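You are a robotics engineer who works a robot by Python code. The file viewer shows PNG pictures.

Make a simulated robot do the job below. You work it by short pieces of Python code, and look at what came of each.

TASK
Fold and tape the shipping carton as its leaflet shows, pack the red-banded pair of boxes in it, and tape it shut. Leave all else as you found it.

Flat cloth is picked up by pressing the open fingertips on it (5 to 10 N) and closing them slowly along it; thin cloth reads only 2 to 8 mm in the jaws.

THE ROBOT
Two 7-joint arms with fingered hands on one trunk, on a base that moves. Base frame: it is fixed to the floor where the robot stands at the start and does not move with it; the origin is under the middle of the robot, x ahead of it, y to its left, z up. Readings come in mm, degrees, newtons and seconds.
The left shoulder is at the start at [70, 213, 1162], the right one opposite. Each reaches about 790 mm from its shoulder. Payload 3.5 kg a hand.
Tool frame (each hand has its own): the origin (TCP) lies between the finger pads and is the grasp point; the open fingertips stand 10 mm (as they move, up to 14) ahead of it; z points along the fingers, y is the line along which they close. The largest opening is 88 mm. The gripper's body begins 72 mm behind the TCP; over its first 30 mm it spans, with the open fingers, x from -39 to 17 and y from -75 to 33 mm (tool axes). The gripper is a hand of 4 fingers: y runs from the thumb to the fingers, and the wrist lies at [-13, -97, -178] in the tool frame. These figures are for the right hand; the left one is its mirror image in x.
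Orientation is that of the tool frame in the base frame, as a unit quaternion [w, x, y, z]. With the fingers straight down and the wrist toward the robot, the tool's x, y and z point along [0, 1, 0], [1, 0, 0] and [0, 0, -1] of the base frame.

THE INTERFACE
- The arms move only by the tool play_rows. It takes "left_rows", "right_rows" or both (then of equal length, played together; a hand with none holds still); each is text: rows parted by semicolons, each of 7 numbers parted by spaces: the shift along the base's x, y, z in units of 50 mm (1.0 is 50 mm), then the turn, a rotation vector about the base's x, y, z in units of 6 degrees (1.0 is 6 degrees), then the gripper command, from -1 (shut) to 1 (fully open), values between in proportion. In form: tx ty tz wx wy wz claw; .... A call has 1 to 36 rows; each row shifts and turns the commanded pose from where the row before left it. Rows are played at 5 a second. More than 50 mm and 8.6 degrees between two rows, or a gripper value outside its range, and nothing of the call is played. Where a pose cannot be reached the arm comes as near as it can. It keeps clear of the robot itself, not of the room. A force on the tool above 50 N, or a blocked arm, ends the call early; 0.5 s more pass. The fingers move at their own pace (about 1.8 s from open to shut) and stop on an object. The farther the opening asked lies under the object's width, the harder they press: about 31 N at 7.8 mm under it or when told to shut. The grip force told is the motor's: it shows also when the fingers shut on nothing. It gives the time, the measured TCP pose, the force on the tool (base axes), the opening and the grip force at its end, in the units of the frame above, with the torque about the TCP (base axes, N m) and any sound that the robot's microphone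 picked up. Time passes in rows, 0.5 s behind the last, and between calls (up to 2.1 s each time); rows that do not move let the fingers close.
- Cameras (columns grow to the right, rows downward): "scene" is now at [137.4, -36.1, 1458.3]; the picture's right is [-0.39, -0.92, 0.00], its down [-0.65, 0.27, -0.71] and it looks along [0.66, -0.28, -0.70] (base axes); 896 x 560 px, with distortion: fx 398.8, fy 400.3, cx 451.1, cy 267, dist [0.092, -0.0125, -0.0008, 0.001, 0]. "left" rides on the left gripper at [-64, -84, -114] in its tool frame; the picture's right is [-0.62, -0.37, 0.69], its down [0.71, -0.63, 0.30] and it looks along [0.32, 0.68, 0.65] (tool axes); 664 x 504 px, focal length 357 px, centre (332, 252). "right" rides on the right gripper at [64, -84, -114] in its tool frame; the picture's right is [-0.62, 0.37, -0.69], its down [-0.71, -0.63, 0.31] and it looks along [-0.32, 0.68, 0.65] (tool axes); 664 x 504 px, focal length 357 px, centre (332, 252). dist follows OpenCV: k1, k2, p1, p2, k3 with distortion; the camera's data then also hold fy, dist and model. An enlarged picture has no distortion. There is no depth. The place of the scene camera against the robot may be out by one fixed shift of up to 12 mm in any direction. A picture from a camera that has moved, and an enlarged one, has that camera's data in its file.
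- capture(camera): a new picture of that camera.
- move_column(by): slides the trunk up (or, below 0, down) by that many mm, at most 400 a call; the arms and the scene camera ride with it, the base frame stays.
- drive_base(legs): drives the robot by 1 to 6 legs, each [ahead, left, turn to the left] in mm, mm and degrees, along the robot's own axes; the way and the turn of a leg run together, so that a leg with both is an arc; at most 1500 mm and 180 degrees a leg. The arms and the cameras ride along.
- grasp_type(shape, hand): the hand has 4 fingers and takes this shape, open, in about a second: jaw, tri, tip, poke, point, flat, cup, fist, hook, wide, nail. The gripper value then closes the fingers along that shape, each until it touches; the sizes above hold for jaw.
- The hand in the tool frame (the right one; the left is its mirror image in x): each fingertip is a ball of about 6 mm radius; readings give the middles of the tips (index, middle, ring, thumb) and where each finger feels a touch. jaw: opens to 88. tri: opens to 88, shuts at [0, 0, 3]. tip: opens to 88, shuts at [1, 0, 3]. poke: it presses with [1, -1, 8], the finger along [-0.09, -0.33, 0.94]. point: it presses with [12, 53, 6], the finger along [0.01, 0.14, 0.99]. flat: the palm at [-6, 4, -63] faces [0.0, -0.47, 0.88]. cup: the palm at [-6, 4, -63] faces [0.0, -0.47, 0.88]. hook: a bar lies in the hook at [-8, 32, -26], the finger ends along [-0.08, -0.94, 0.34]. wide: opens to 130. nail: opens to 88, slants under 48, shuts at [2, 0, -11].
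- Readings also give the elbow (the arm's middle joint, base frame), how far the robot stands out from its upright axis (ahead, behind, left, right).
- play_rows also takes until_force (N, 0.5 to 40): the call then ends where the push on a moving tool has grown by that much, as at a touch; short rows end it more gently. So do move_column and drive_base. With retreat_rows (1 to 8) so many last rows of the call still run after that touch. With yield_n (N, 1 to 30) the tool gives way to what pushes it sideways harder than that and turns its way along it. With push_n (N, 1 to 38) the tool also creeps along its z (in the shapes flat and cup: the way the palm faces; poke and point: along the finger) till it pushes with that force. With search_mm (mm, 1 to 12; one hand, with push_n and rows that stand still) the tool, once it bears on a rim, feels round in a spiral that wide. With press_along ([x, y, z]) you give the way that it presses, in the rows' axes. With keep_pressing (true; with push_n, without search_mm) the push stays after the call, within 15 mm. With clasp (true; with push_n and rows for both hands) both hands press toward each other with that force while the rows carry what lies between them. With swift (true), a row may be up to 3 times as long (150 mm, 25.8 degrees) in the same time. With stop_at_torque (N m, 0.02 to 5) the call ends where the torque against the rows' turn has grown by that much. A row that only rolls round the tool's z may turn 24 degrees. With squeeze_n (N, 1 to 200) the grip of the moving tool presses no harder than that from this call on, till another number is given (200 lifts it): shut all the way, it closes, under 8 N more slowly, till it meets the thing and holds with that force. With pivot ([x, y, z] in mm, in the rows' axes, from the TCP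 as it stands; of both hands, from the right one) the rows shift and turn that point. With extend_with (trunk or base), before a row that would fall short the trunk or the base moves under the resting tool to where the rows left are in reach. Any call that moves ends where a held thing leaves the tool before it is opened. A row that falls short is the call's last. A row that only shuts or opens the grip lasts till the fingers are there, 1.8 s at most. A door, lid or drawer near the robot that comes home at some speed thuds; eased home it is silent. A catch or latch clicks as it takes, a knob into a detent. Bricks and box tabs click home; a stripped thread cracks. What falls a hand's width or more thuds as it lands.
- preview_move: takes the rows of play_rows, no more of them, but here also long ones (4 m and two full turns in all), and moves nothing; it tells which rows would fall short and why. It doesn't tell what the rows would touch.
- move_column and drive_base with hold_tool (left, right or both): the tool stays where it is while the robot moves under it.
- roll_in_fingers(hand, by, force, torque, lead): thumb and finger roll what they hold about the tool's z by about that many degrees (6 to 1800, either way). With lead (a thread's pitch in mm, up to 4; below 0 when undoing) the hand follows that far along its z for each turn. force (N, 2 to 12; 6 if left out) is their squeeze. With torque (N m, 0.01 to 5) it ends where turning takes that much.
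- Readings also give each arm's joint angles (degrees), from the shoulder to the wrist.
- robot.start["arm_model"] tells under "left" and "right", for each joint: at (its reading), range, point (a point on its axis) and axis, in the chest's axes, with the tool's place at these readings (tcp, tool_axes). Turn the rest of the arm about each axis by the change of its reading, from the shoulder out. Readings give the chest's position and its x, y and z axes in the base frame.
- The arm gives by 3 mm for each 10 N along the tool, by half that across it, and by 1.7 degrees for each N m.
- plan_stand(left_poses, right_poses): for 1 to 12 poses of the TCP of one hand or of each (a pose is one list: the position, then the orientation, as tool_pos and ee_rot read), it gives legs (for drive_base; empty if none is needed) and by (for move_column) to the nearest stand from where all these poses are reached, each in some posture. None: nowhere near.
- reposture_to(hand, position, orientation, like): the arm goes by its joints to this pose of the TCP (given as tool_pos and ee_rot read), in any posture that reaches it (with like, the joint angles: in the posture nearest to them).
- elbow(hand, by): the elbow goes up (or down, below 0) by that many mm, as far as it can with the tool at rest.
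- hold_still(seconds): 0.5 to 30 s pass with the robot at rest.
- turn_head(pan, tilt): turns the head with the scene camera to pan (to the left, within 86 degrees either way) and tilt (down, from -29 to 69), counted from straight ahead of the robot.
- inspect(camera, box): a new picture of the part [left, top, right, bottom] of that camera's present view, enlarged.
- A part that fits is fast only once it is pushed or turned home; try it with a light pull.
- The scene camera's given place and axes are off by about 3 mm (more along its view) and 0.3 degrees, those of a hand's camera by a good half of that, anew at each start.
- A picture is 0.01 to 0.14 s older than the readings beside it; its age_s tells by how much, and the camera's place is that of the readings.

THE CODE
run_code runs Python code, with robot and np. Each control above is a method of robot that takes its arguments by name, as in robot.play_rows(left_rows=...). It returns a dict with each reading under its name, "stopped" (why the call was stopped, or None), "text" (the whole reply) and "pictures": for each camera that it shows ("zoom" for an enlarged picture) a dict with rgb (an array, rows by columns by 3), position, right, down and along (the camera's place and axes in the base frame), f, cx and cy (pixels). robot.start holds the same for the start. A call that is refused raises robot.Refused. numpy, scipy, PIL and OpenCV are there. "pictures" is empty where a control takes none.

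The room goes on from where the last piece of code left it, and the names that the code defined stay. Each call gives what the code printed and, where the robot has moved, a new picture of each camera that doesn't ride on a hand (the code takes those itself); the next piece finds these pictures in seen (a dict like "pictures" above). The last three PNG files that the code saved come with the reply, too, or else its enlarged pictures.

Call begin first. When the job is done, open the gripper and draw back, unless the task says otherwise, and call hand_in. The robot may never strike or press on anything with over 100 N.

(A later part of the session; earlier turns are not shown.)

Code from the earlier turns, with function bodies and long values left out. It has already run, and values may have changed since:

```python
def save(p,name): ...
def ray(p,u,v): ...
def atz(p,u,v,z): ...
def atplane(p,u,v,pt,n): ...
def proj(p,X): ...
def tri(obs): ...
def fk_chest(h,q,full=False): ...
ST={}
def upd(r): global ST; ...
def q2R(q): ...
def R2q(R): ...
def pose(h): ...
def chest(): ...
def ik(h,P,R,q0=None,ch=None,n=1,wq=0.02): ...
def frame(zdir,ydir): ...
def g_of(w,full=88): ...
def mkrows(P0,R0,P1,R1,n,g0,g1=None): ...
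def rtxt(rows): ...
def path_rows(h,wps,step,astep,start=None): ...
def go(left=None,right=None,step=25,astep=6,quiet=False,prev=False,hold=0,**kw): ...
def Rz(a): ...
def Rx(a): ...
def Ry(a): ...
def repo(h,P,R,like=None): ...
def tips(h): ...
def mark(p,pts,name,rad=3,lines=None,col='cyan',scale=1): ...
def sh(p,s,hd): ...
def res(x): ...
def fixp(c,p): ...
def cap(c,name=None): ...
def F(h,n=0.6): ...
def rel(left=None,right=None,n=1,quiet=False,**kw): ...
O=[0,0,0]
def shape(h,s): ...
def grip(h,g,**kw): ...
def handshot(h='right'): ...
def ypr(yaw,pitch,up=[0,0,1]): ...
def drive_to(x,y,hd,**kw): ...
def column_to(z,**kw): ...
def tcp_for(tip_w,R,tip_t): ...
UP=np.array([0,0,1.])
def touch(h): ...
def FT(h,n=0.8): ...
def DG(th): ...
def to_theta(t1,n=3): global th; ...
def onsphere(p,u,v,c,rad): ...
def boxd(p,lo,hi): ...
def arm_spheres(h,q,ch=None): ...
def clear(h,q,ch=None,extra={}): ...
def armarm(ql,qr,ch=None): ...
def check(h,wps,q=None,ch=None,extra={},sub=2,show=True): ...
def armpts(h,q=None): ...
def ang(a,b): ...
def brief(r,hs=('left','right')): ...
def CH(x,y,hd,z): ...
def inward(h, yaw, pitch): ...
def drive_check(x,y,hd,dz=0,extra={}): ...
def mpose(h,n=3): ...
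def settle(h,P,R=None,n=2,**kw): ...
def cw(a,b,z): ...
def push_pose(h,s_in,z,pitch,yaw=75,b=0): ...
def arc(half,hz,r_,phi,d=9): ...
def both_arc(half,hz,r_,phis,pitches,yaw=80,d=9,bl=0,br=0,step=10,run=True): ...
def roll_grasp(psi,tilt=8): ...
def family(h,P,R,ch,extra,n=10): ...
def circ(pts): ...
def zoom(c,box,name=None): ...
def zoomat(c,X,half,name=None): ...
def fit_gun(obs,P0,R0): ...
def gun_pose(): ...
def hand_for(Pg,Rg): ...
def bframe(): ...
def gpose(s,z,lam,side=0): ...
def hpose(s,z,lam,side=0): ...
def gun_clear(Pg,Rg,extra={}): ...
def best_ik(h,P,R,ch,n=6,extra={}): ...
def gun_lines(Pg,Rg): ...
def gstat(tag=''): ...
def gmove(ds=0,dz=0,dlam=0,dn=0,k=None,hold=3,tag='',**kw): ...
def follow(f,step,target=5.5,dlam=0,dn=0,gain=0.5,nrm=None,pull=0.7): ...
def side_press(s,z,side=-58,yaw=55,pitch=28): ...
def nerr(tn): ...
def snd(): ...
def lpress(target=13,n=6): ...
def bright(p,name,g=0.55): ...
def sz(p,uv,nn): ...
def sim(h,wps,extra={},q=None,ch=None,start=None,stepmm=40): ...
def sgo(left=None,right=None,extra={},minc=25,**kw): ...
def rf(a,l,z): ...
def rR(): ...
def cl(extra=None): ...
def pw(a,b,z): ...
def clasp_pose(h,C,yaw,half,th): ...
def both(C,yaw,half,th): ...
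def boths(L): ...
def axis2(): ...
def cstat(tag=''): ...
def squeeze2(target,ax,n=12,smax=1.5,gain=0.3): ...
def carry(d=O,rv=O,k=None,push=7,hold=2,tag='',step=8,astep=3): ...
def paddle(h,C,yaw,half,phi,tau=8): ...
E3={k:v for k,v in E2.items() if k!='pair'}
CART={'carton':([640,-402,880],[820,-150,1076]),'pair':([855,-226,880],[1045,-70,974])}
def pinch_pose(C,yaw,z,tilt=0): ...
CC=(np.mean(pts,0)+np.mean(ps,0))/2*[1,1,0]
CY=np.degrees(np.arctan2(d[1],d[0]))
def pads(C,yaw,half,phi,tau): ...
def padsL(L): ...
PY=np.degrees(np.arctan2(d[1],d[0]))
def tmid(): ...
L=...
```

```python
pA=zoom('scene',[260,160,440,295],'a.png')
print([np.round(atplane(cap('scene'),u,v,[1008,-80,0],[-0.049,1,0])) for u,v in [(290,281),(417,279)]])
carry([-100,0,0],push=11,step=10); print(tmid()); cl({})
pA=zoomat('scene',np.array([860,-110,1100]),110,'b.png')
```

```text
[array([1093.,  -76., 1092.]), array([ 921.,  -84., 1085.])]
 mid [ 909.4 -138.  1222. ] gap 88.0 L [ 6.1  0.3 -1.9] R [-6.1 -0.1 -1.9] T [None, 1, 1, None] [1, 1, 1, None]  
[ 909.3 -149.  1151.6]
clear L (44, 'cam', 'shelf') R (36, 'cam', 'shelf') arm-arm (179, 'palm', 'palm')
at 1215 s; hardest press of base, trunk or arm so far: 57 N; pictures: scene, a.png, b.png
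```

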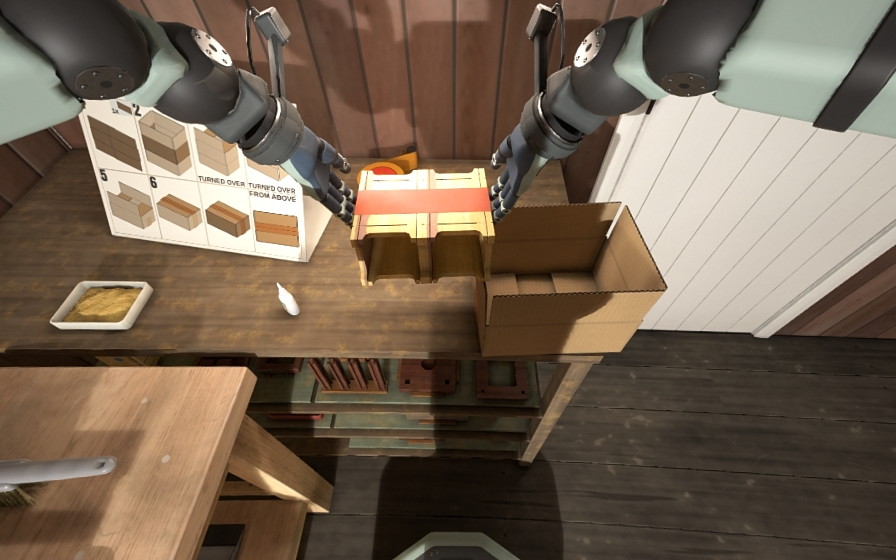

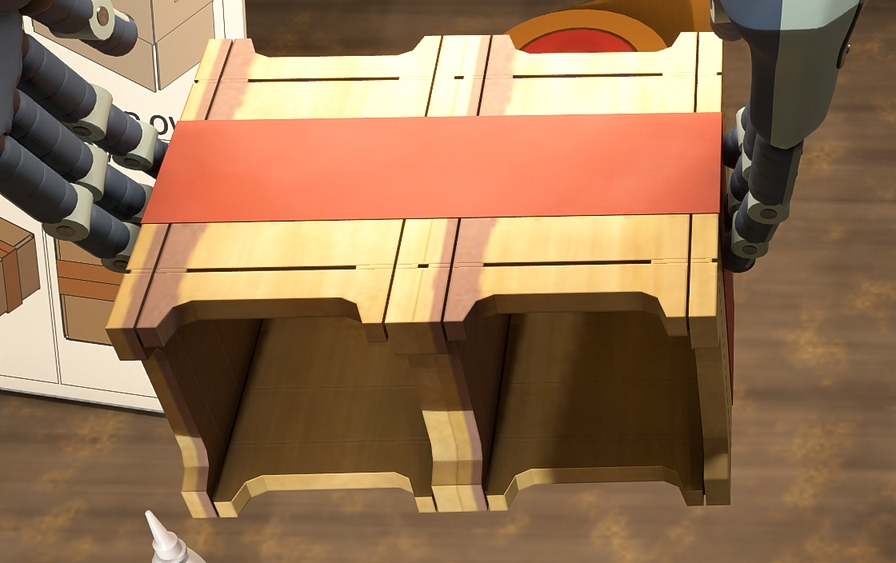

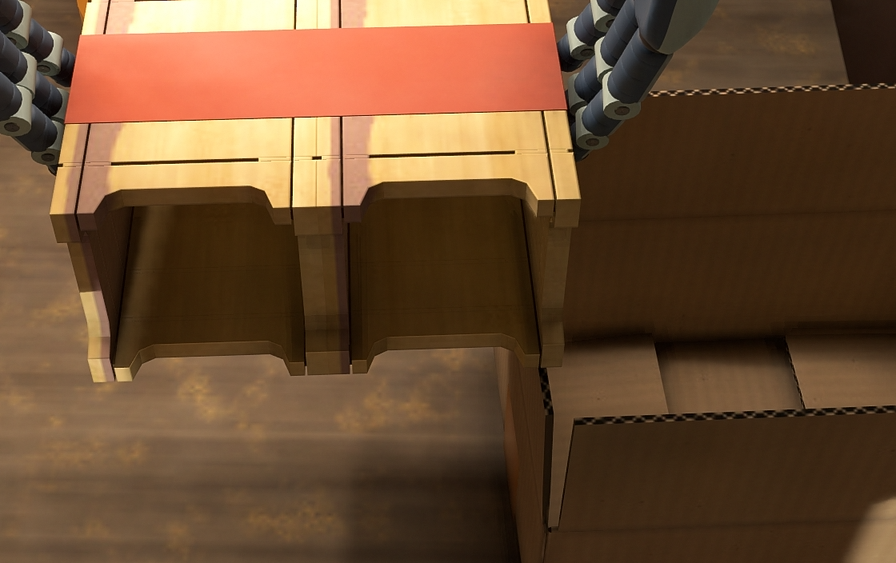

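```python
carry(O,push=15,k=1,hold=8)
for i in range(6):
    dx=float(np.clip(702.5-tmid()[0],-36,36))
    if abs(dx)<2: break
    fl,fr=carry([dx,0,0],push=15,step=5,hold=3); print(tmid(),clear('right',ST['right_joint angles']),clear('left',ST['left_joint angles']))
    if fl[0]<10: carry(O,push=15,k=1,hold=8)
pA=zoomat('scene',np.array([702,-130,1110]),130,'a.png'); pL=cap('left','b.png'); pR=cap('right','c.png')
```

```text
mid [ 909.2 -138.6 1222.1] gap 79.5 L [12.2  0.6 -1.9] R [-12.2  -0.5  -2. ] T [1, 1, 1, None] [1, 1, 1, None]  
 mid [ 872.5 -137.8 1221. ] gap 85.5 L [15.5  0.5 -2. ] R [-15.1  -0.4  -1.8] T [1, 1, 1, None] [1, 1, 1, None]  
[ 871.9 -147.9 1151.3] (35, 'cam', 'shelf') (42, 'cam', 'shelf')
 mid [ 836.3 -138.9 1221.8] gap 81.9 L [14.5  0.5 -1.8] R [-14.7  -0.6  -1.9] T [1, 1, 1, None] [1, 1, 1, None]  
[ 836.3 -148.9 1151.9] (35, 'cam', 'shelf') (42, 'cam', 'shelf')
 mid [ 800.6 -138.2 1221.9] gap 82.5 L [15.6  0.3 -2.1] R [-15.5  -0.   -2. ] T [1, 1, 1, None] [1, 1, 1, None]  
[ 800.9 -148.  1152.4] (35, 'cam', 'shelf') (43, 'cam', 'shelf')
 mid [ 764.  -138.8 1222.3] gap 82.5 L [15.   0.1 -1.6] R [-15.2  -0.5  -2. ] T [1, 1, 1, None] [1, 1, 1, None]  
[ 764.5 -148.8 1152.5] (36, 'cam', 'shelf') (42, 'cam', 'shelf')
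 mid [ 727.4 -138.6 1221.6] gap 82.8 L [15.2  0.5 -1.6] R [-15.3  -0.5  -1.6] T [1, 1, 1, None] [1, 1, 1, None]  
[ 728.7 -149.4 1152.2] (35, 'cam', 'shelf') (41, 'cam', 'shelf')
 mid [ 700.8 -138.9 1221.6] gap 83.4 L [15.7  0.8 -2.1] R [-15.4  -0.7  -1.5] T [1, 1, 1, None] [1, 1, 1, None]  
[ 702.1 -149.  1152.5] (36, 'cam', 'shelf') (42, 'cam', 'shelf')
at 1233 s; hardest press of base, trunk or arm so far: 57 N; pictures: scene, a.png, b.png, c.png
```

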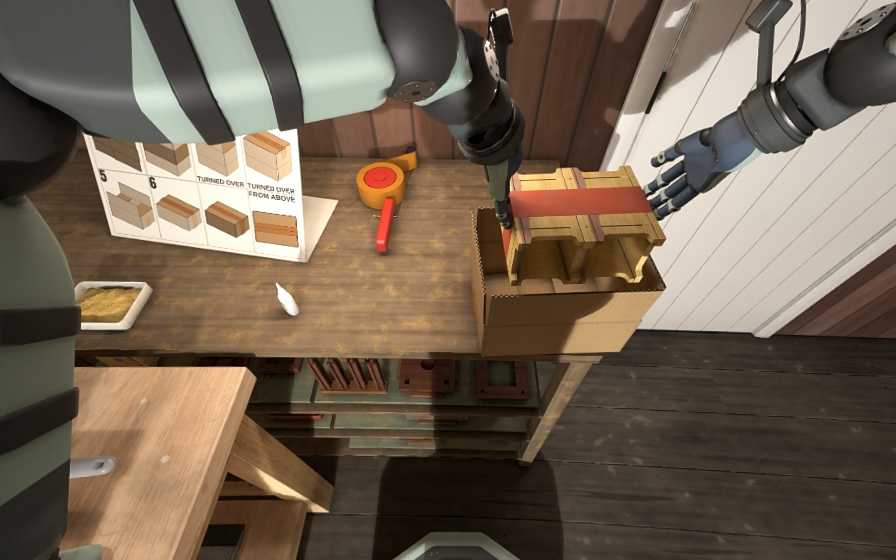

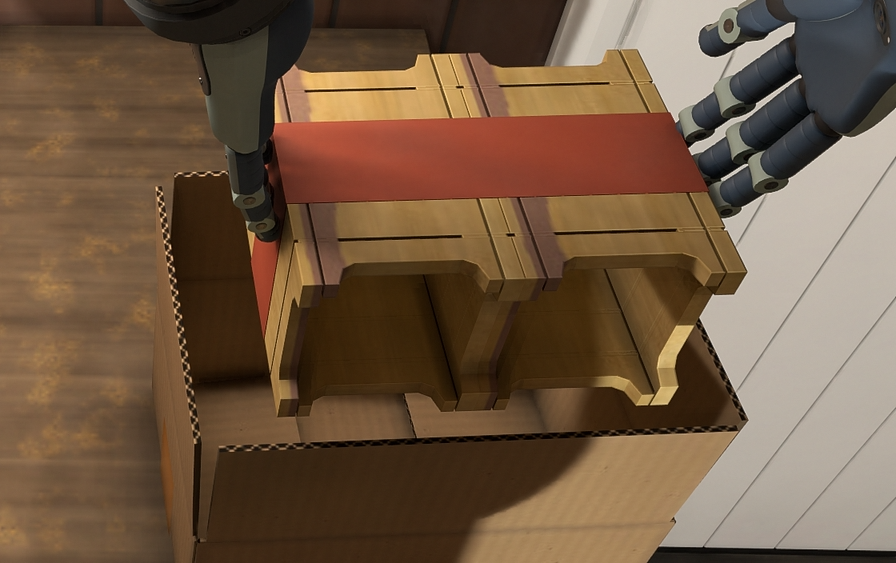

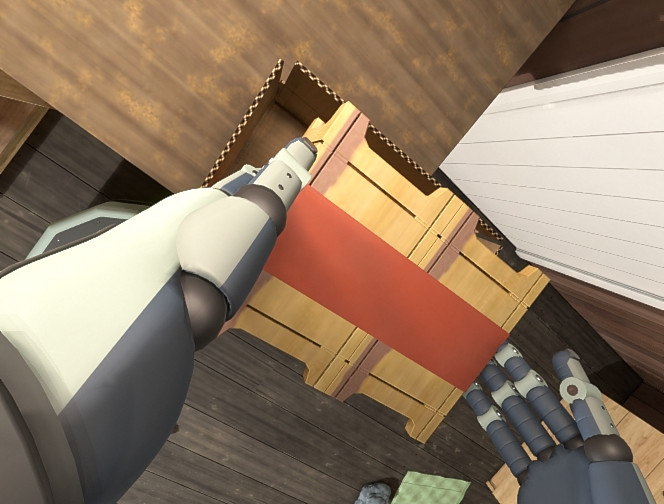

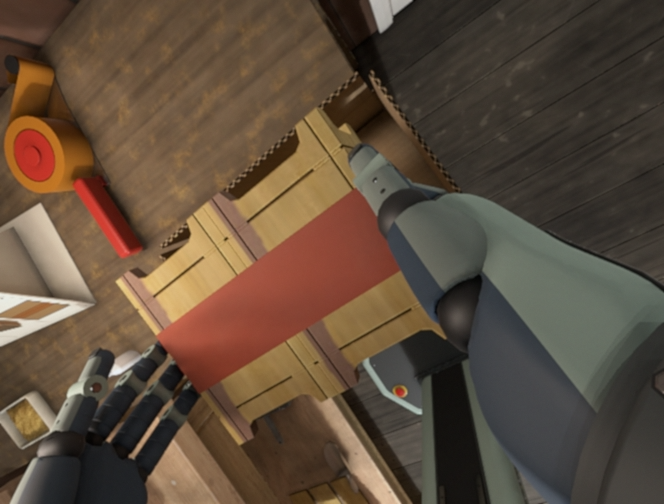

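```python
zt=tmid()[2]+24.5; zb=zt-88.5
top=[atz(pA,*uv,zt) for uv in [(299,285),(746,272),(637,49)]]; bot=[atz(pA,*uv,zb) for uv in [(277,417),(668,404)]]
rim=[atz(pA,*uv,1074) for uv in [(219,449),(737,429),(174,174)]]
loc=lambda X: np.round(Rz(-CY)@(np.array(X)-CC),1)
print('top',[loc(x) for x in top]); print('bot',[loc(x) for x in bot]); print('rim',[loc(x) for x in rim])
print('L cam top',[loc(atz(pL,*uv,zt)) for uv in [(349,100),(550,278),(424,443)]],'rim',[loc(atz(pL,*uv,1074)) for uv in [(297,63),(436,183)]])
print('R cam top',[loc(atz(pR,*uv,zt)) for uv in [(316,108),(115,281),(241,444)]],'rim',[loc(atz(pR,*uv,1074)) for uv in [(357,73),(226,191)]])
```

```text
top [array([  90.9,   80.9, 1177. ]), array([ -83.7,   82.7, 1177. ]), array([ -84.1,  -53.2, 1177. ])]
bot [array([  89.1,   81.1, 1088.5]), array([ -85.7,   82.5, 1088.5])]
rim [array([ 114.4,   87.2, 1074. ]), array([-121. ,   87.7, 1074. ]), array([ 119.2,  -89. , 1074. ])]
L cam top [array([  88.,  -64., 1177.]), array([ -81.3,  -62.5, 1177. ]), array([ -82.5,   74.2, 1177. ])] rim [array([ 119.1,  -89.2, 1074. ]), array([ -27.2,  -88.9, 1074. ])]
R cam top [array([ -88.5,  -57.4, 1177. ]), array([  80.7,  -60.3, 1177. ]), array([  82.1,   75.7, 1177. ])] rim [array([-112.5,  -85.4, 1074. ]), array([  31. ,  -84.4, 1074. ])]
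at 1233 s; hardest press of base, trunk or arm so far: 57 N; pictures: none, as the robot has not moved
```

```python
carry([0,-8.5,-8],push=14,step=4,hold=2); print(tmid())
for i in range(4):
    fl,fr=carry([0,0,-8 if i<2 else -15],push=14,step=5,hold=3); print(tmid())
    if fl[2]+fr[2]>-2.6: break
pA=zoomat('scene',np.array([702,-130,1080]),130,'a.png'); pL=cap('left','b.png'); pR=cap('right','c.png')
```

```text
mid [ 701.4 -146.6 1214.4] gap 84.6 L [14.1  0.2 -1.6] R [-14.3  -0.3  -2.2] T [1, 1, 1, None] [1, 1, 1, None]  
[ 701.5 -157.1 1145.4]
 mid [ 701.  -147.2 1205.2] gap 81.8 L [13.   1.1 -2.4] R [-13.1  -0.7  -1.6] T [1, 1, 1, None] [1, 1, 1, None]  
[ 701.2 -157.7 1135.5]
 mid [ 700.8 -147.  1197.8] gap 81.9 L [14.1  0.4 -1.8] R [-14.4  -0.4  -2. ] T [1, 1, 1, None] [1, 1, 1, None]  
[ 701.7 -157.5 1128.2]
 mid [ 700.8 -146.6 1182.1] gap 84.7 L [14.3  0.6 -2.1] R [-14.1  -0.6  -2. ] T [1, 1, 1, None] [1, 1, 1, None]  
[ 701.3 -157.2 1112.4]
 mid [ 700.9 -147.2 1168.1] gap 84.5 L [13.6  0.4 -2. ] R [-13.7  -0.5  -1.8] T [1, 1, 1, None] [1, 1, 1, None]  
[ 701.1 -157.4 1098.8]
at 1242 s; hardest press of base, trunk or arm so far: 57 N; pictures: scene, a.png, b.png, c.png
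```

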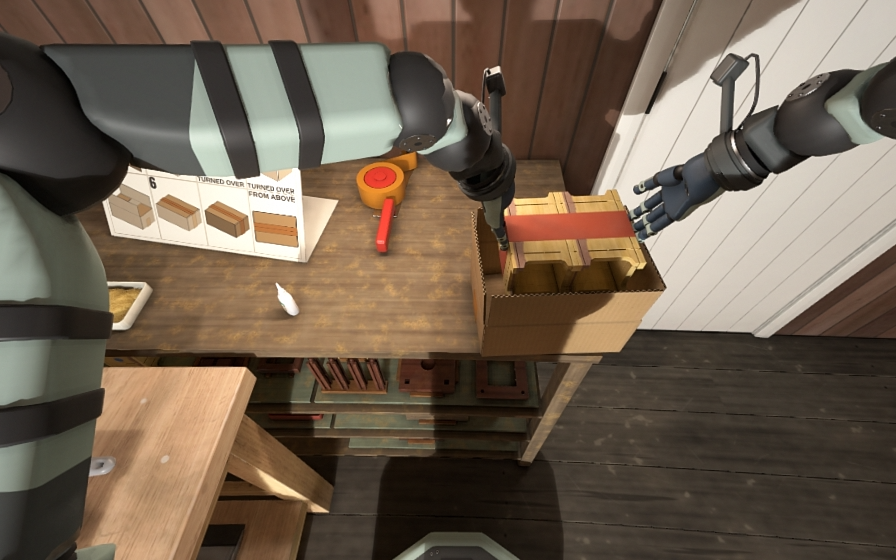

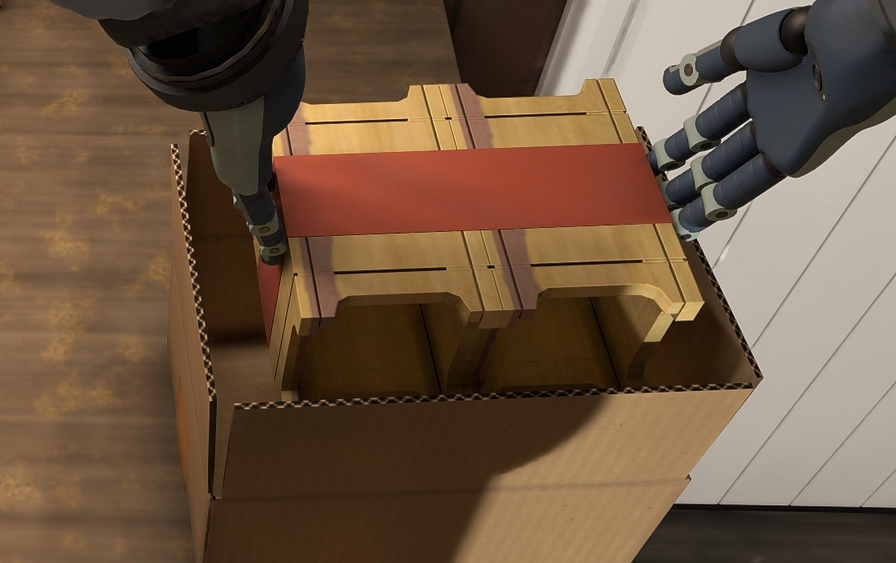

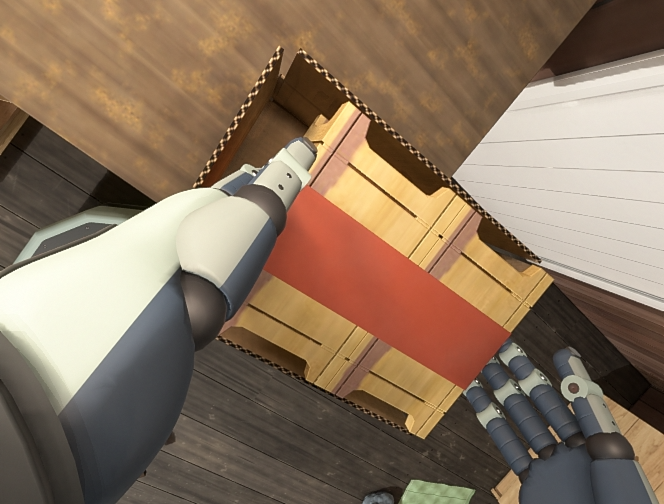

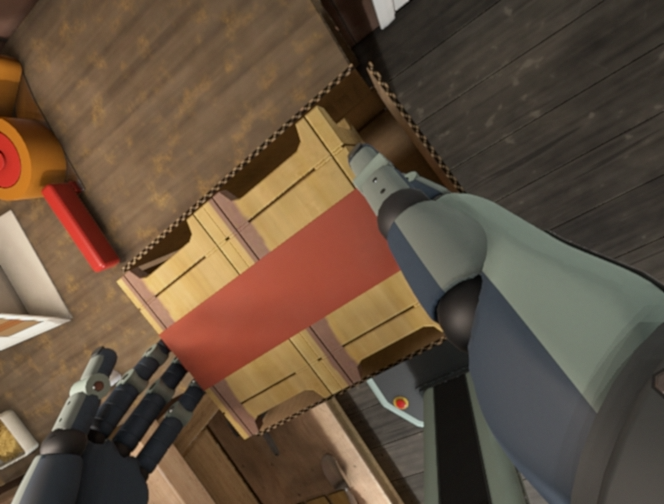

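```python
for z in (1075,1050,1025,1005,990,975,965):
    fl,fr=carry([0,0,z-tmid()[2]],push=13,step=5,hold=3); print(tmid())
    if fl[2]+fr[2]>2.5: break
pA=zoomat('scene',np.array([702,-130,1020]),130,'a.png'); pL=cap('left','b.png'); pR=cap('right','c.png')
```

```text
mid [ 701.  -147.5 1143. ] gap 82.0 L [12.3 -0.1 -1.8] R [-12.5  -0.5  -2.1] T [1, 1, 1, None] [1, 1, 1, None]  
[ 702.1 -157.9 1072.9]
 mid [ 700.6 -147.5 1120.2] gap 83.7 L [13.   0.3 -2.1] R [-12.5  -0.5  -1.9] T [1, 1, 1, None] [1, 1, 1, None]  
[ 700.9 -158.  1050.4]
 mid [ 702.4 -146.8 1095.2] gap 83.7 L [13.5  0.6 -2.1] R [-13.1  -0.7  -1.7] T [1, 1, 1, None] [1, 1, 1, None]  
[ 704.1 -157.  1025.8]
 mid [ 701.7 -146.4 1074.9] gap 83.7 L [12.3  0.2 -1.8] R [-12.3  -0.3  -2.2] T [1, 1, 1, None] [1, 1, 1, None]  
[ 701.3 -157.2 1005.6]
 mid [ 701.3 -147.2 1058.2] gap 82.1 L [12.5  0.7 -2. ] R [-12.   -0.8  -1.4] T [1, 1, 1, None] [1, 1, 1, None]  
[ 703.4 -158.   988.5]
 mid [ 701.4 -147.1 1044.4] gap 83.3 L [13.5  0.4 -1.7] R [-14.1  -0.4  -1.9] T [1, 1, 1, None] [1, 1, 1, None]  
[ 702.2 -157.4  975.3]
 mid [ 701.  -146.  1035.3] gap 80.2 L [11.7  1.1 -1.8] R [-11.8  -0.9  -1.8] T [1, 1, 1, None] [1, 1, 1, None]  
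[ 700.1 -156.5  965.6]
at 1256 s; hardest press of base, trunk or arm so far: 57 N; pictures: scene, a.png, b.png, c.png
```

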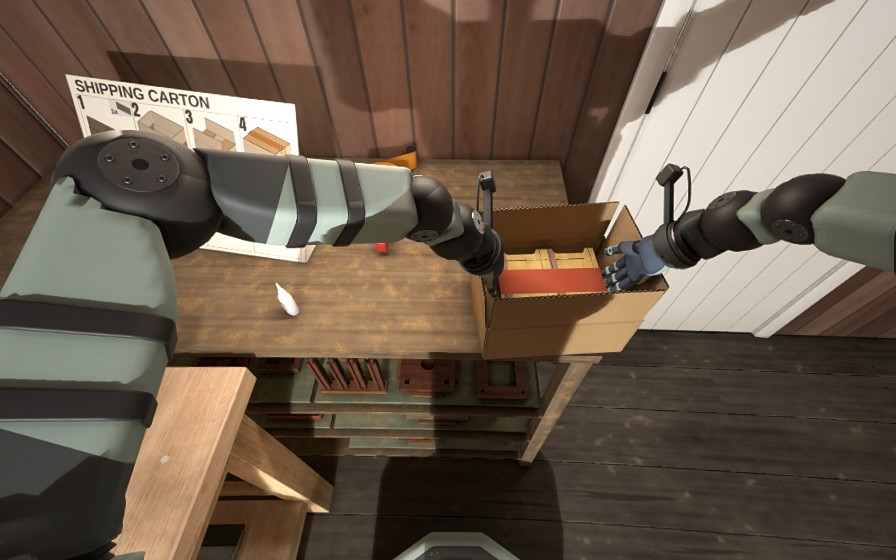

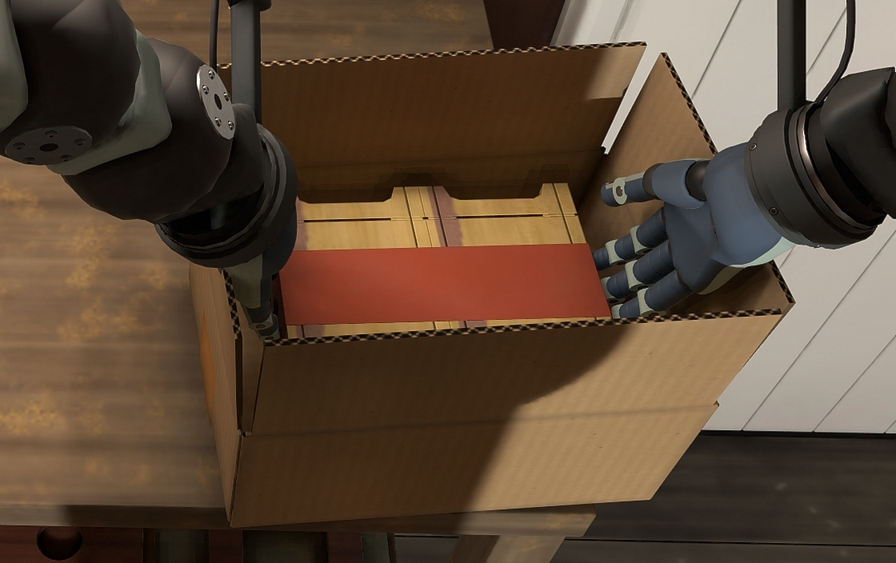

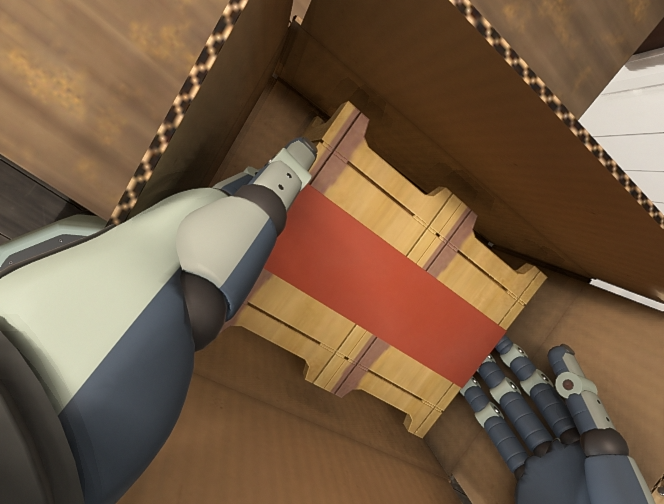

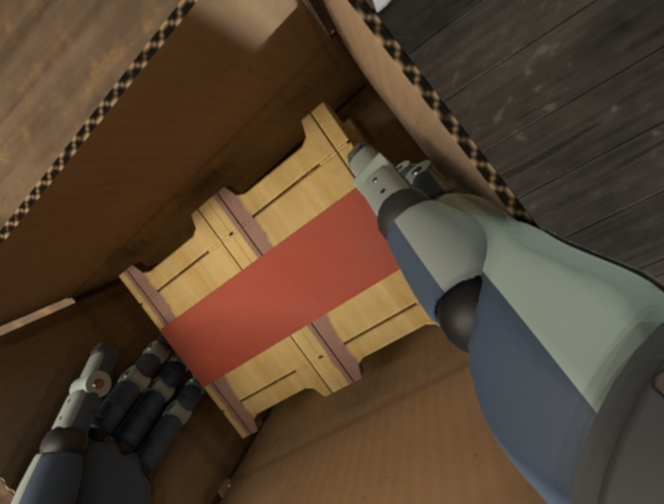

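```python
for i in range(9):
    fl,fr=carry([0,0,-3],push=12,step=3,hold=3); print(tmid())
    if fl[2]+fr[2]>5: break
```

```text
mid [ 700.9 -147.2 1031.7] gap 82.5 L [12.7  0.6 -2. ] R [-12.5  -0.3  -1.7] T [1, 1, 1, None] [1, 1, 1, None]  
[ 701.  -157.4  962.2]
 mid [ 701.9 -146.9 1029.8] gap 84.0 L [13.1  0.6 -0.7] R [-12.5   0.   -0.5] T [1, 1, 1, None] [1, 1, 1, None]  
[ 701.6 -157.6  960.7]
 mid [ 701.2 -146.7 1027.5] gap 84.0 L [12.3 -0.   2.4] R [-11.8   0.7   3.5] T [None, 1, 1, None] [1, 1, 1, None]  
[ 701.9 -157.9  958.2]
at 1260 s; hardest press of base, trunk or arm so far: 57 N; pictures: scene
```

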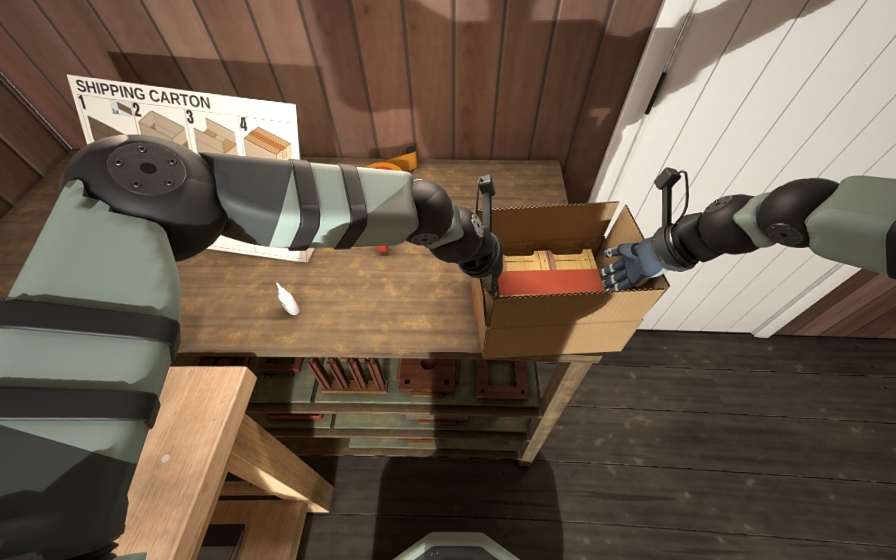

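```python
ax=Rz(CY)@[1,0,0]
for i in range(6):
    rel(left=[(ax*3+UP*0.4,O,None,2),(O,O,None,3)],right=[(-ax*3+UP*0.4,O,None,2),(O,O,None,3)],quiet=True); fl,fr=cstat()
    if fl[0]<0.2 and not ST.get('left_touch') and not ST.get('right_touch'): break
for dz in (10,20,30):
    rel(left=[(UP*dz,O,None,4),(O,O,None,2)],right=[(UP*dz,O,None,4),(O,O,None,2)],quiet=True); cstat()
pA=zoomat('scene',np.array([702,-150,1000]),110,'a.png'); pL=cap('left','b.png'); pR=cap('right','c.png')
```

```text
mid [ 701.  -146.4 1028.8] gap 86.2 L [ 7.7 -0.3  1.4] R [-8.6  0.5  3.5] T [1, 1, None, None] [1, 1, 1, None]  
 mid [ 702.  -146.6 1029.6] gap 87.5 L [ 5.3 -0.4  0.9] R [-5.1  0.6  1.4] T [1, 1, None, None] [None, 1, None, None]  
 mid [ 700.6 -145.3 1029.4] gap 88.1 L [2.7 0.4 0. ] R [-1.8  0.2  0.7] T [None, 1, None, None] [None, 1, None, None]  
 mid [ 701.  -145.6 1030.2] gap 93.1 L [-1.3  0.2 -0.8] R [ 1.6  0.4 -0.1] T [None, 1, None, None] [None, 1, None, None]  
 mid [ 701.2 -145.7 1030.5] gap 98.3 L [-3.5 -0.4 -0.5] R [ 2.9  0.4 -0.3] T [] []  
 mid [ 701.  -145.8 1041. ] gap 97.9 L [-2.3 -0.2 -0.4] R [ 2.2  0.1 -0.5] T [] []  
 mid [ 701.1 -146.  1060.8] gap 99.3 L [-1.1  0.   0. ] R [ 2.1  0.4 -0.1] T [] []  
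 mid [ 702.2 -145.2 1090.8] gap 101.6 L [-0.5  0.4  0.1] R [ 0.2 -0.   0.1] T [None, 1, 1, None] []
at 1272 s; hardest press of base, trunk or arm so far: 57 N; pictures: scene, a.png, b.png, c.png
```

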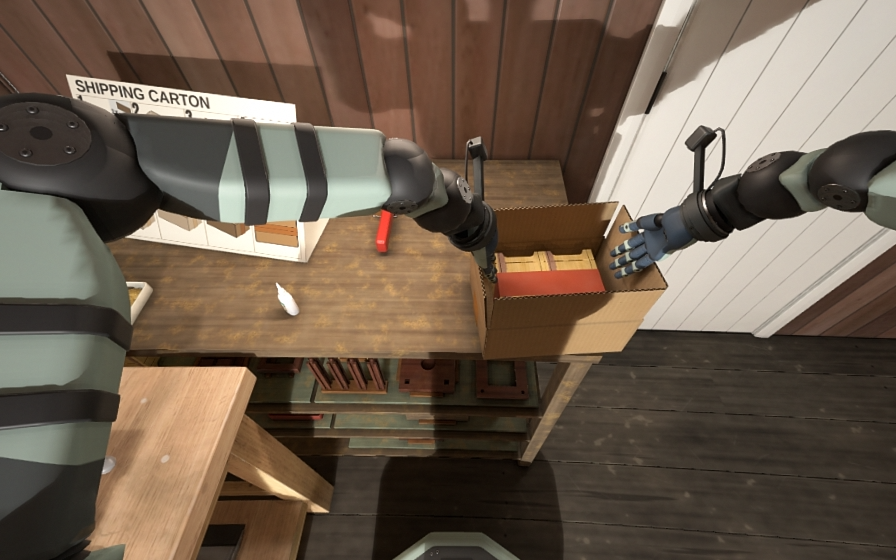

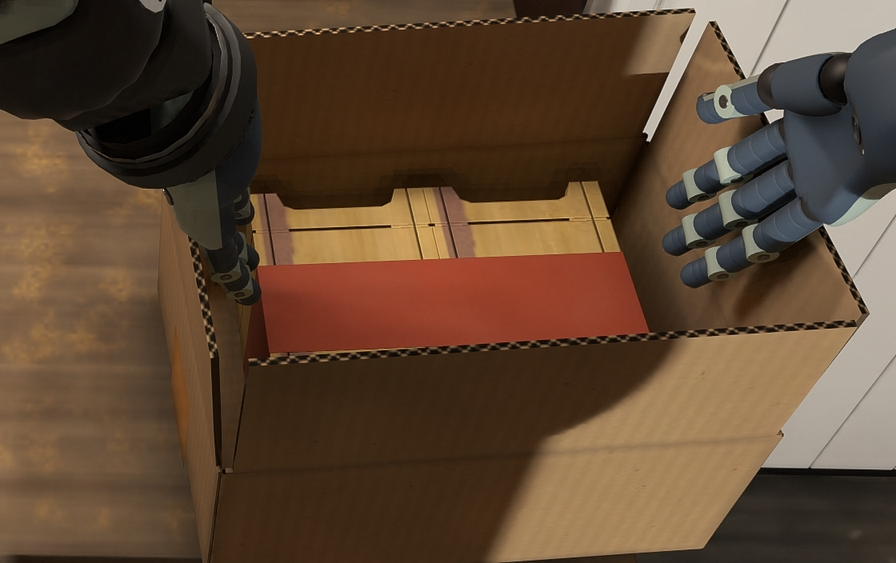

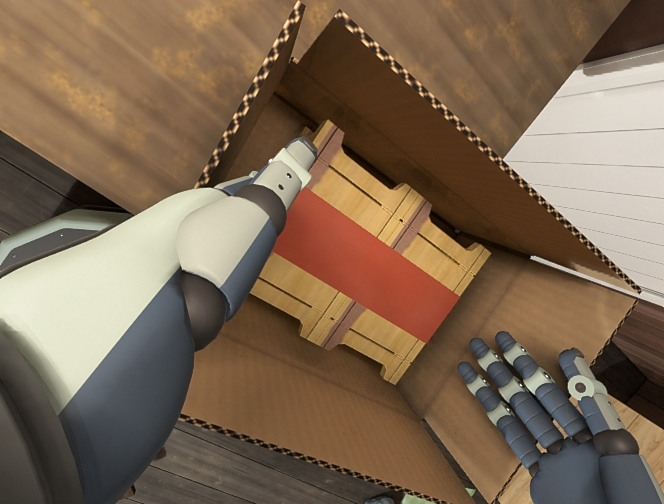

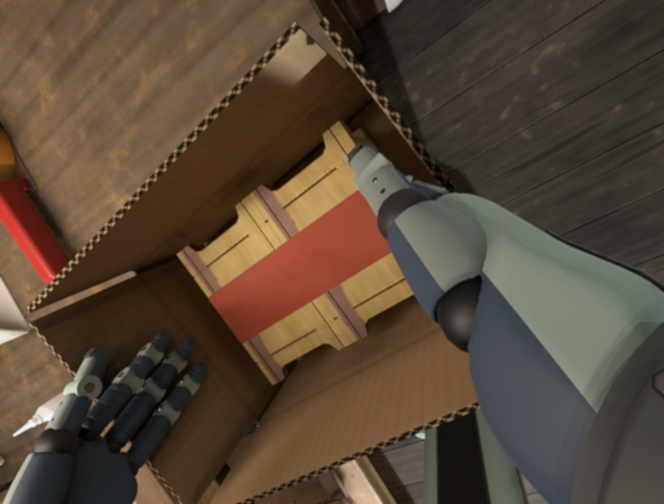

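```python
print(tri([(pL,328,120),(pR,177,255)]),tri([(pL,490,252),(pR,339,121),(pA,597,181)]),tri([(pL,405,184),(pR,237,205),(pA,392,189)]))
print('hinge corner',tri([(pL,531,258),(pA,648,141)]), tri([(pL,292,61),(pR,135,272)]))
sgo(**padsL([(cw(0,0,1075),CY,92,16,7),(cw(0,8,1125),CY,95,22,10)]),step=12,hold=2,quiet=True); cstat(); cl({})
dc=drive_check(720,372,-90,extra={'c':([570,-255,880],[833,-60,1076])}); print(dc)
```

```text
(array([ 793.7, -223.3,  976.8]), [1.8, 1.8]) (array([ 616.8, -231.9,  975.5]), [2.8, 2.3, 2.2]) (array([ 718.9, -227. ,  974.9]), [1.7, 1.4, 0.9])
hinge corner (array([ 586.1, -252.2,  983. ]), [0.3, 0.3]) (array([ 833. , -231.8,  987. ]), [2.6, 2.6])
sim left 0.0 (78, 'cam', 'shelf') [125  17  68 101  36 -10  91]
sim right 0.0 (76, 'cam', 'shelf') [145  56  37 100  36 -40  48]
 mid [ 702.7 -128.4 1196. ] gap 113.1 L [-0.2  0.2  0.1] R [ 0.2 -0.1 -0.2] T [] []  
clear L (79, 'cam', 'shelf') R (75, 'cam', 'shelf') arm-arm (209, 'palm', 'palm')
(38, 'tip', 'c', 'left')
at 1275 s; hardest press of base, trunk or arm so far: 57 N; pictures: scene
```

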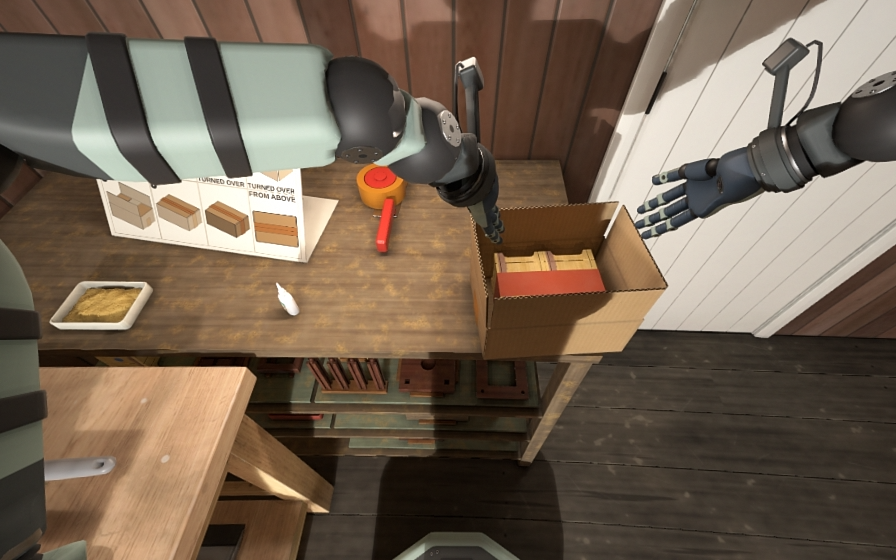

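```python
del CART['pair']; CART['carton']=([570,-255,880],[833,-60,1076])
drive_to(725,385,-90); cl()
print(tmid())
L=[(cw(0,15,1125),CY,150,35,14),(cw(0,0,1030),CY,145,40,14),(cw(0,0,945),CY,133,45,14)]
sgo(**padsL(L[:1]),extra=CART,step=20,astep=4,hold=2,quiet=True); cl()
pA=zoomat('scene',cw(0,0,1030),130,'a.png')
for h in ('left','right'): print(sim(h,padsL(L[1:]+[((731,-222,945),0,123,45,14)])[h],{}))
```

```text
base [721.9, 382.5, -89.5] None chest [717.0, 382.7, 1259.9]
clear L (81, 'cam', 'shelf') R (172, 'palm', 'carton') arm-arm (209, 'palm', 'palm')
[ 562.  -146.3 1124.7]
sim left 0.0 (87, 'cam', 'shelf') [131  60  57 125  32  -6  61]
sim right 0.0 (115, 'palm', 'carton') [142  60  41 117  24 -19  52]
clear L (114, 'palm', 'carton') R (114, 'palm', 'carton') arm-arm (310, 'upper', 'upper')
(0.0, (102, 'palm', 'bench'), [array([116,  57,  50, 124,  15,   9,  46]), array([ 97,  53,  46, 119,  -5,  19,  28]), array([ 97,  48,  48, 100,  -3,   2,  32])])
(0.0, (108, 'palm', 'bench'), [array([124,  60,  37, 117,   9,  -6,  39]), array([105,  56,  36, 113,  -9,   3,  26]), array([100,  43,  42, 101,  -8,   5,  36])])
at 1281 s; hardest press of base, trunk or arm so far: 57 N; pictures: scene, a.png
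```

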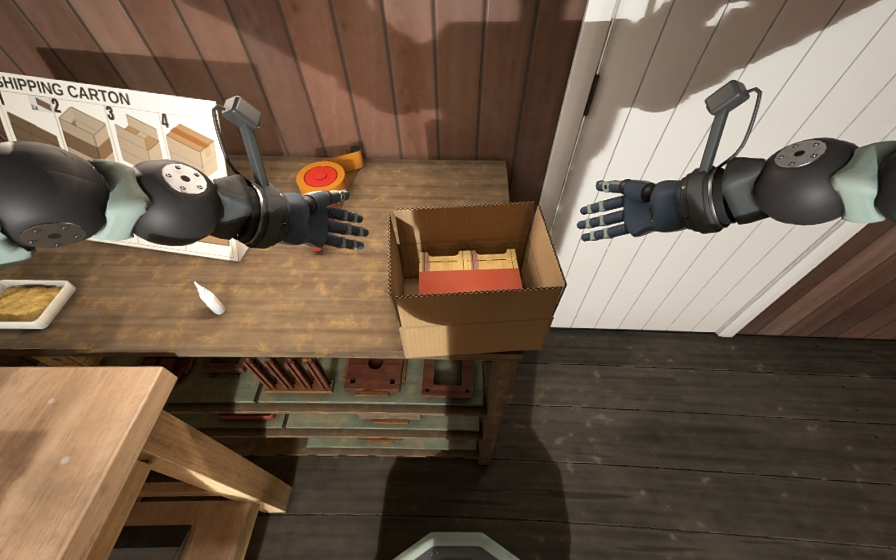

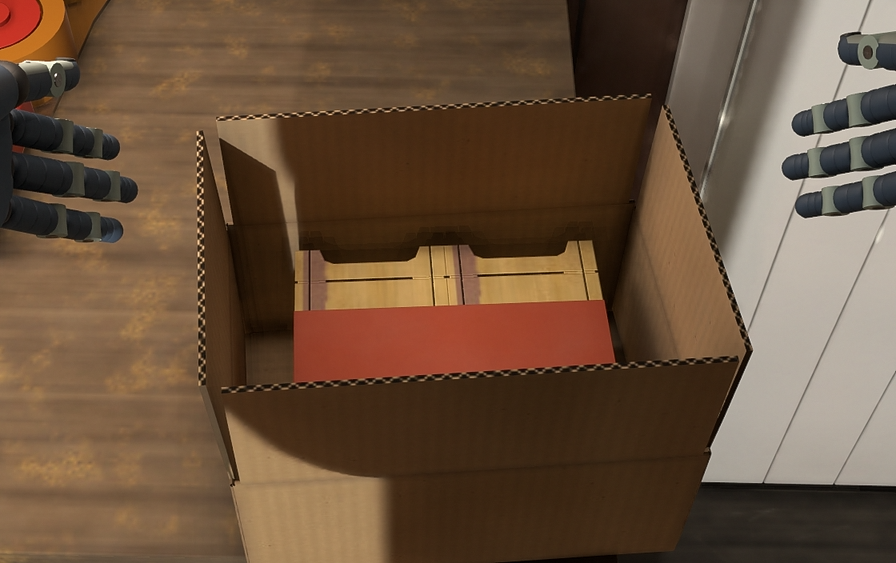

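```python
pts=[atz(pA,*uv,1074) for uv in [(221,390),(738,358),(651,96),(217,119)]]; print(np.round(pts,1))
CC=np.mean(pts,0)*[1,1,0]; d=(pts[0]-pts[1])+(pts[3]-pts[2]); CY=np.degrees(np.arctan2(d[1],d[0])); print(CC,CY)
sgo(**padsL([(cw(0,0,1030),CY,146,40,14),(cw(0,0,980),CY,140,45,14),(cw(0,0,945),CY,132,45,14)]),step=15,hold=2,quiet=True); cstat()
ax=Rz(CY)@[1,0,0]; squeeze2(6,ax,n=12,smax=2.5,gain=0.5); print(tmid())
t0=tmid()
for i in range(2):
    carry([(735-t0[0])/2,(-222-t0[1])/2,0],[0,0,-CY/2],push=7,step=4,hold=3); print(tmid())
ax=np.array([1.,0,0])
rel(left=[(ax*12,O,None,4),(ax*20,O,None,3),(O,O,None,1)],right=[(-ax*12,O,None,4),(-ax*20,O,None,3),(O,O,None,1)],quiet=True); cstat()
pA=zoomat('scene',np.array([735,-222,1030]),120,'a.png')
```

```text
[[ 809.8  -59.2 1074. ]
 [ 575.3  -77.5 1074. ]
 [ 593.8 -250.5 1074. ]
 [ 827.3 -231.9 1074. ]]
[ 701.5 -154.8    0. ] 4.509391904948099
sim left 0.0 (102, 'palm', 'bench') [ 97  52  47 121  -5  22  29]
sim right 0.0 (125, 'palm', 'bench') [105  55  36 111  -8   0  26]
 mid [ 697.1 -107.6 1006.5] gap 199.1 L [-0.1 -0.1  0.1] R [-0.1 -0.3 -0.3] T [] []  
 mid [ 697.4 -107.2 1007.2] gap 194.1 L [ 0.3  0.1 -0.1] R [-0.  -0.1  0.1] T [] []  
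 mid [ 696.  -107.4 1005.4] gap 190.8 L [0.8 0.7 0.3] R [-0.1 -0.1 -0.1] T [] []  
 mid [ 697.6 -108.2 1006. ] gap 182.7 L [0.5 0.2 0.5] R [-0.3  0.  -0.1] T [None, 1, None, None] []  
 mid [ 697.6 -108.  1005.4] gap 180.3 L [1.6 0.8 0.7] R [-0.5  0.1  0.3] T [None, 1, None, None] [None, 1, None, None]  
 mid [ 698.4 -108.8 1005.1] gap 178.5 L [4.  0.8 0.3] R [-2.4  0.7  0.5] T [1, 1, None, None] [None, 1, 1, None]  
 mid [ 697.8 -109.1 1005.2] gap 176.1 L [5.  1.1 0.7] R [-4.1 -0.8 -0.3] T [1, 1, None, None] [None, 1, 1, None]  
 mid [ 697.8 -108.3 1005.2] gap 173.6 L [6.6 1.4 0.7] R [-5.6  0.1  0.2] T [1, 1, 1, None] [None, 1, 1, None]  
[ 701.9 -156.2  944.9]
 mid [ 715.2 -142.1 1003.6] gap 177.2 L [8.  0.7 0.9] R [-7.6  0.7 -0.4] T [None, 1, None, None] [None, 1, 1, None]  
[ 715.6 -189.7  944. ]
 mid [ 731.4 -175.5 1004.2] gap 175.7 L [7.  0.8 1.2] R [-7.4  0.5  0.2] T [None, 1, None, None] [None, 1, 1, None]  
[ 730.7 -223.6  944.1]
 mid [ 731.8 -172.9 1006.4] gap 233.0 L [ 0.  -0.4  0.3] R [0.5 0.3 0.5] T [] []
at 1300 s; hardest press of base, trunk or arm so far: 57 N; pictures: scene, a.png
```

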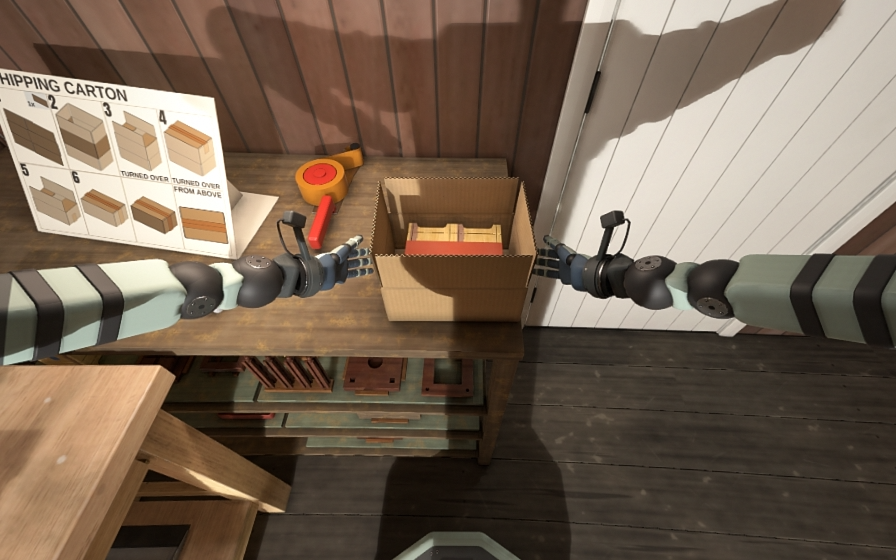

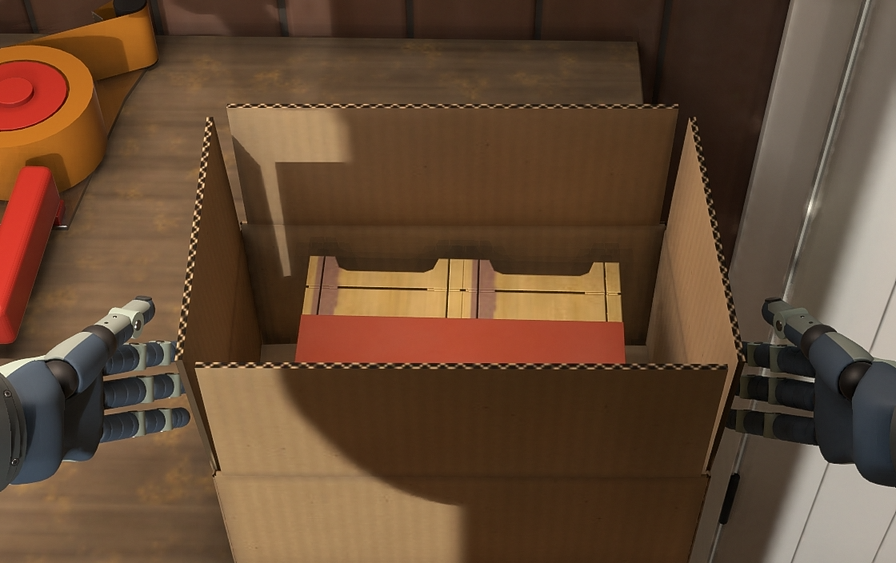

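```python
pts=[atz(pA,*uv,1074) for uv in [(195,365),(728,367),(678,106),(227,106)]]; ps=[atz(pA,*uv,1072) for uv in [(179,358),(741,360),(693,119),(209,118)]]; print(np.round(pts,1),np.round(ps,1))
CC=np.mean(pts,0)*[1,1,0]; d=(pts[0]-pts[1])+(pts[3]-pts[2]); CY=np.degrees(np.arctan2(d[1],d[0])); print(CC,CY)
CART={'carton':([600,-312,880],[862,-132,1076])}
sgo(**padsL([(cw(0,10,1040),CY,200,45,25)]),extra=CART,step=20,quiet=True,hold=1)
shape('left','jaw'); shape('right','jaw')
grip('left',-1,squeeze_n=12); grip('right',-1,squeeze_n=12)
wl=[push_pose('left',185,1075,30,80),push_pose('left',150,1052,30,80)]; wr=[push_pose('right',185,1075,30,80),push_pose('right',150,1052,30,80)]
sgo(left=wl,right=wr,extra=CART,minc=10,step=20,astep=5,hold=2); cl()
phis=[-5,10,25,40,55,70,80,88,92]; pit=[30,30,28,25,22,18,15,15,15]
for h in ('left','right'): print(sim(h,[push_pose(h,*arc(120.5,985,66,ph),pi,80) for ph,pi in zip(phis,pit)],E3))
zoomat('scene',cw(0,0,1040),150,'a.png')
```

```text
[[ 846.3 -129.6 1074. ]
 [ 611.4 -129.3 1074. ]
 [ 616.1 -304.8 1074. ]
 [ 850.7 -303.9 1074. ]] [[ 854.4 -135.2 1072. ]
 [ 604.6 -135.  1072. ]
 [ 608.8 -297.  1072. ]
 [ 859.5 -296.8 1072. ]]
[ 731.1 -216.9    0. ] 0.09008045513713675
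sim left 0.0 (53, 'palm', 'carton') [113  65  46 100   3 -27  30]
sim right 0.0 (58, 'palm', 'carton') [118  61  37 102  -3 -24  34]
sim left 0.0 (49, 'palm', 'carton') [ 99  34  34  56 -47 -53 -66]
sim right 0.0 (48, 'palm', 'carton') [100  31  28  56 -53 -48 -62]
L P[ 882.2 -208.4 1055. ] z[-0.5  -0.09 -0.86] y[-0.85 -0.15  0.51] F[1.4 0.3 3. ] T[0.01, 0.15, 0.0] w14.6 gf5.2 el[1087   65 1272] q[100  34  31  57 -49 -51 -65]
R P[ 581.5 -209.2 1054.7] z[ 0.49 -0.09 -0.87] y[ 0.86 -0.15  0.49] F[ 0.1 -0.2 -0.1] T[-0.02, -0.01, 0.0] w0.0 gf12.0 el[ 370   58 1279] q[102  31  25  58 -54 -46 -61]
  | left_mean force: [0.92, 0.0, 3.66]
  | left_touch: [[-3.9, 41.1, 7.7], -, -, -]
  | right_mean force: [0.19, 0.24, 0.03]
clear L (51, 'palm', 'carton') R (49, 'palm', 'carton') arm-arm (310, 'upper', 'upper')
(0.0, (79, 'wr', 'leaflet'), [array([ 99,  32,  31,  57, -48, -50, -65]), array([101,  30,  30,  59, -47, -47, -65]), array([103,  28,  28,  61, -45, -44, -66]), array([104,  24,  26,  63, -42, -41, -66]), array([105,  21,  24,  63, -40, -39, -66]), array([105,  18,  23,  63, -37, -38, -66]), array([105,  16,  22,  63, -35, -37, -66]), array([104,  15,  22,  62, -35, -37, -67]), array([103,  15,  22,  62, -35, -37, -67])])
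(0.0, (164, 'palm', 'bench'), [array([101,  29,  26,  57, -53, -45, -61]), array([102,  27,  25,  59, -52, -42, -62]), array([104,  25,  24,  61, -50, -40, -62]), array([105,  21,  22,  63, -47, -37, -62]), array([106,  18,  20,  63, -44, -36, -62]), array([106,  15,  19,  63, -41, -35, -62]), array([106,  13,  18,  62, -39, -34, -62]), array([104,  12,  18,  61, -39, -34, -62]), array([104,  12,  18,  61, -39, -34, -62])])
at 1326 s; hardest press of base, trunk or arm so far: 57 N; pictures: scene, a.png
```

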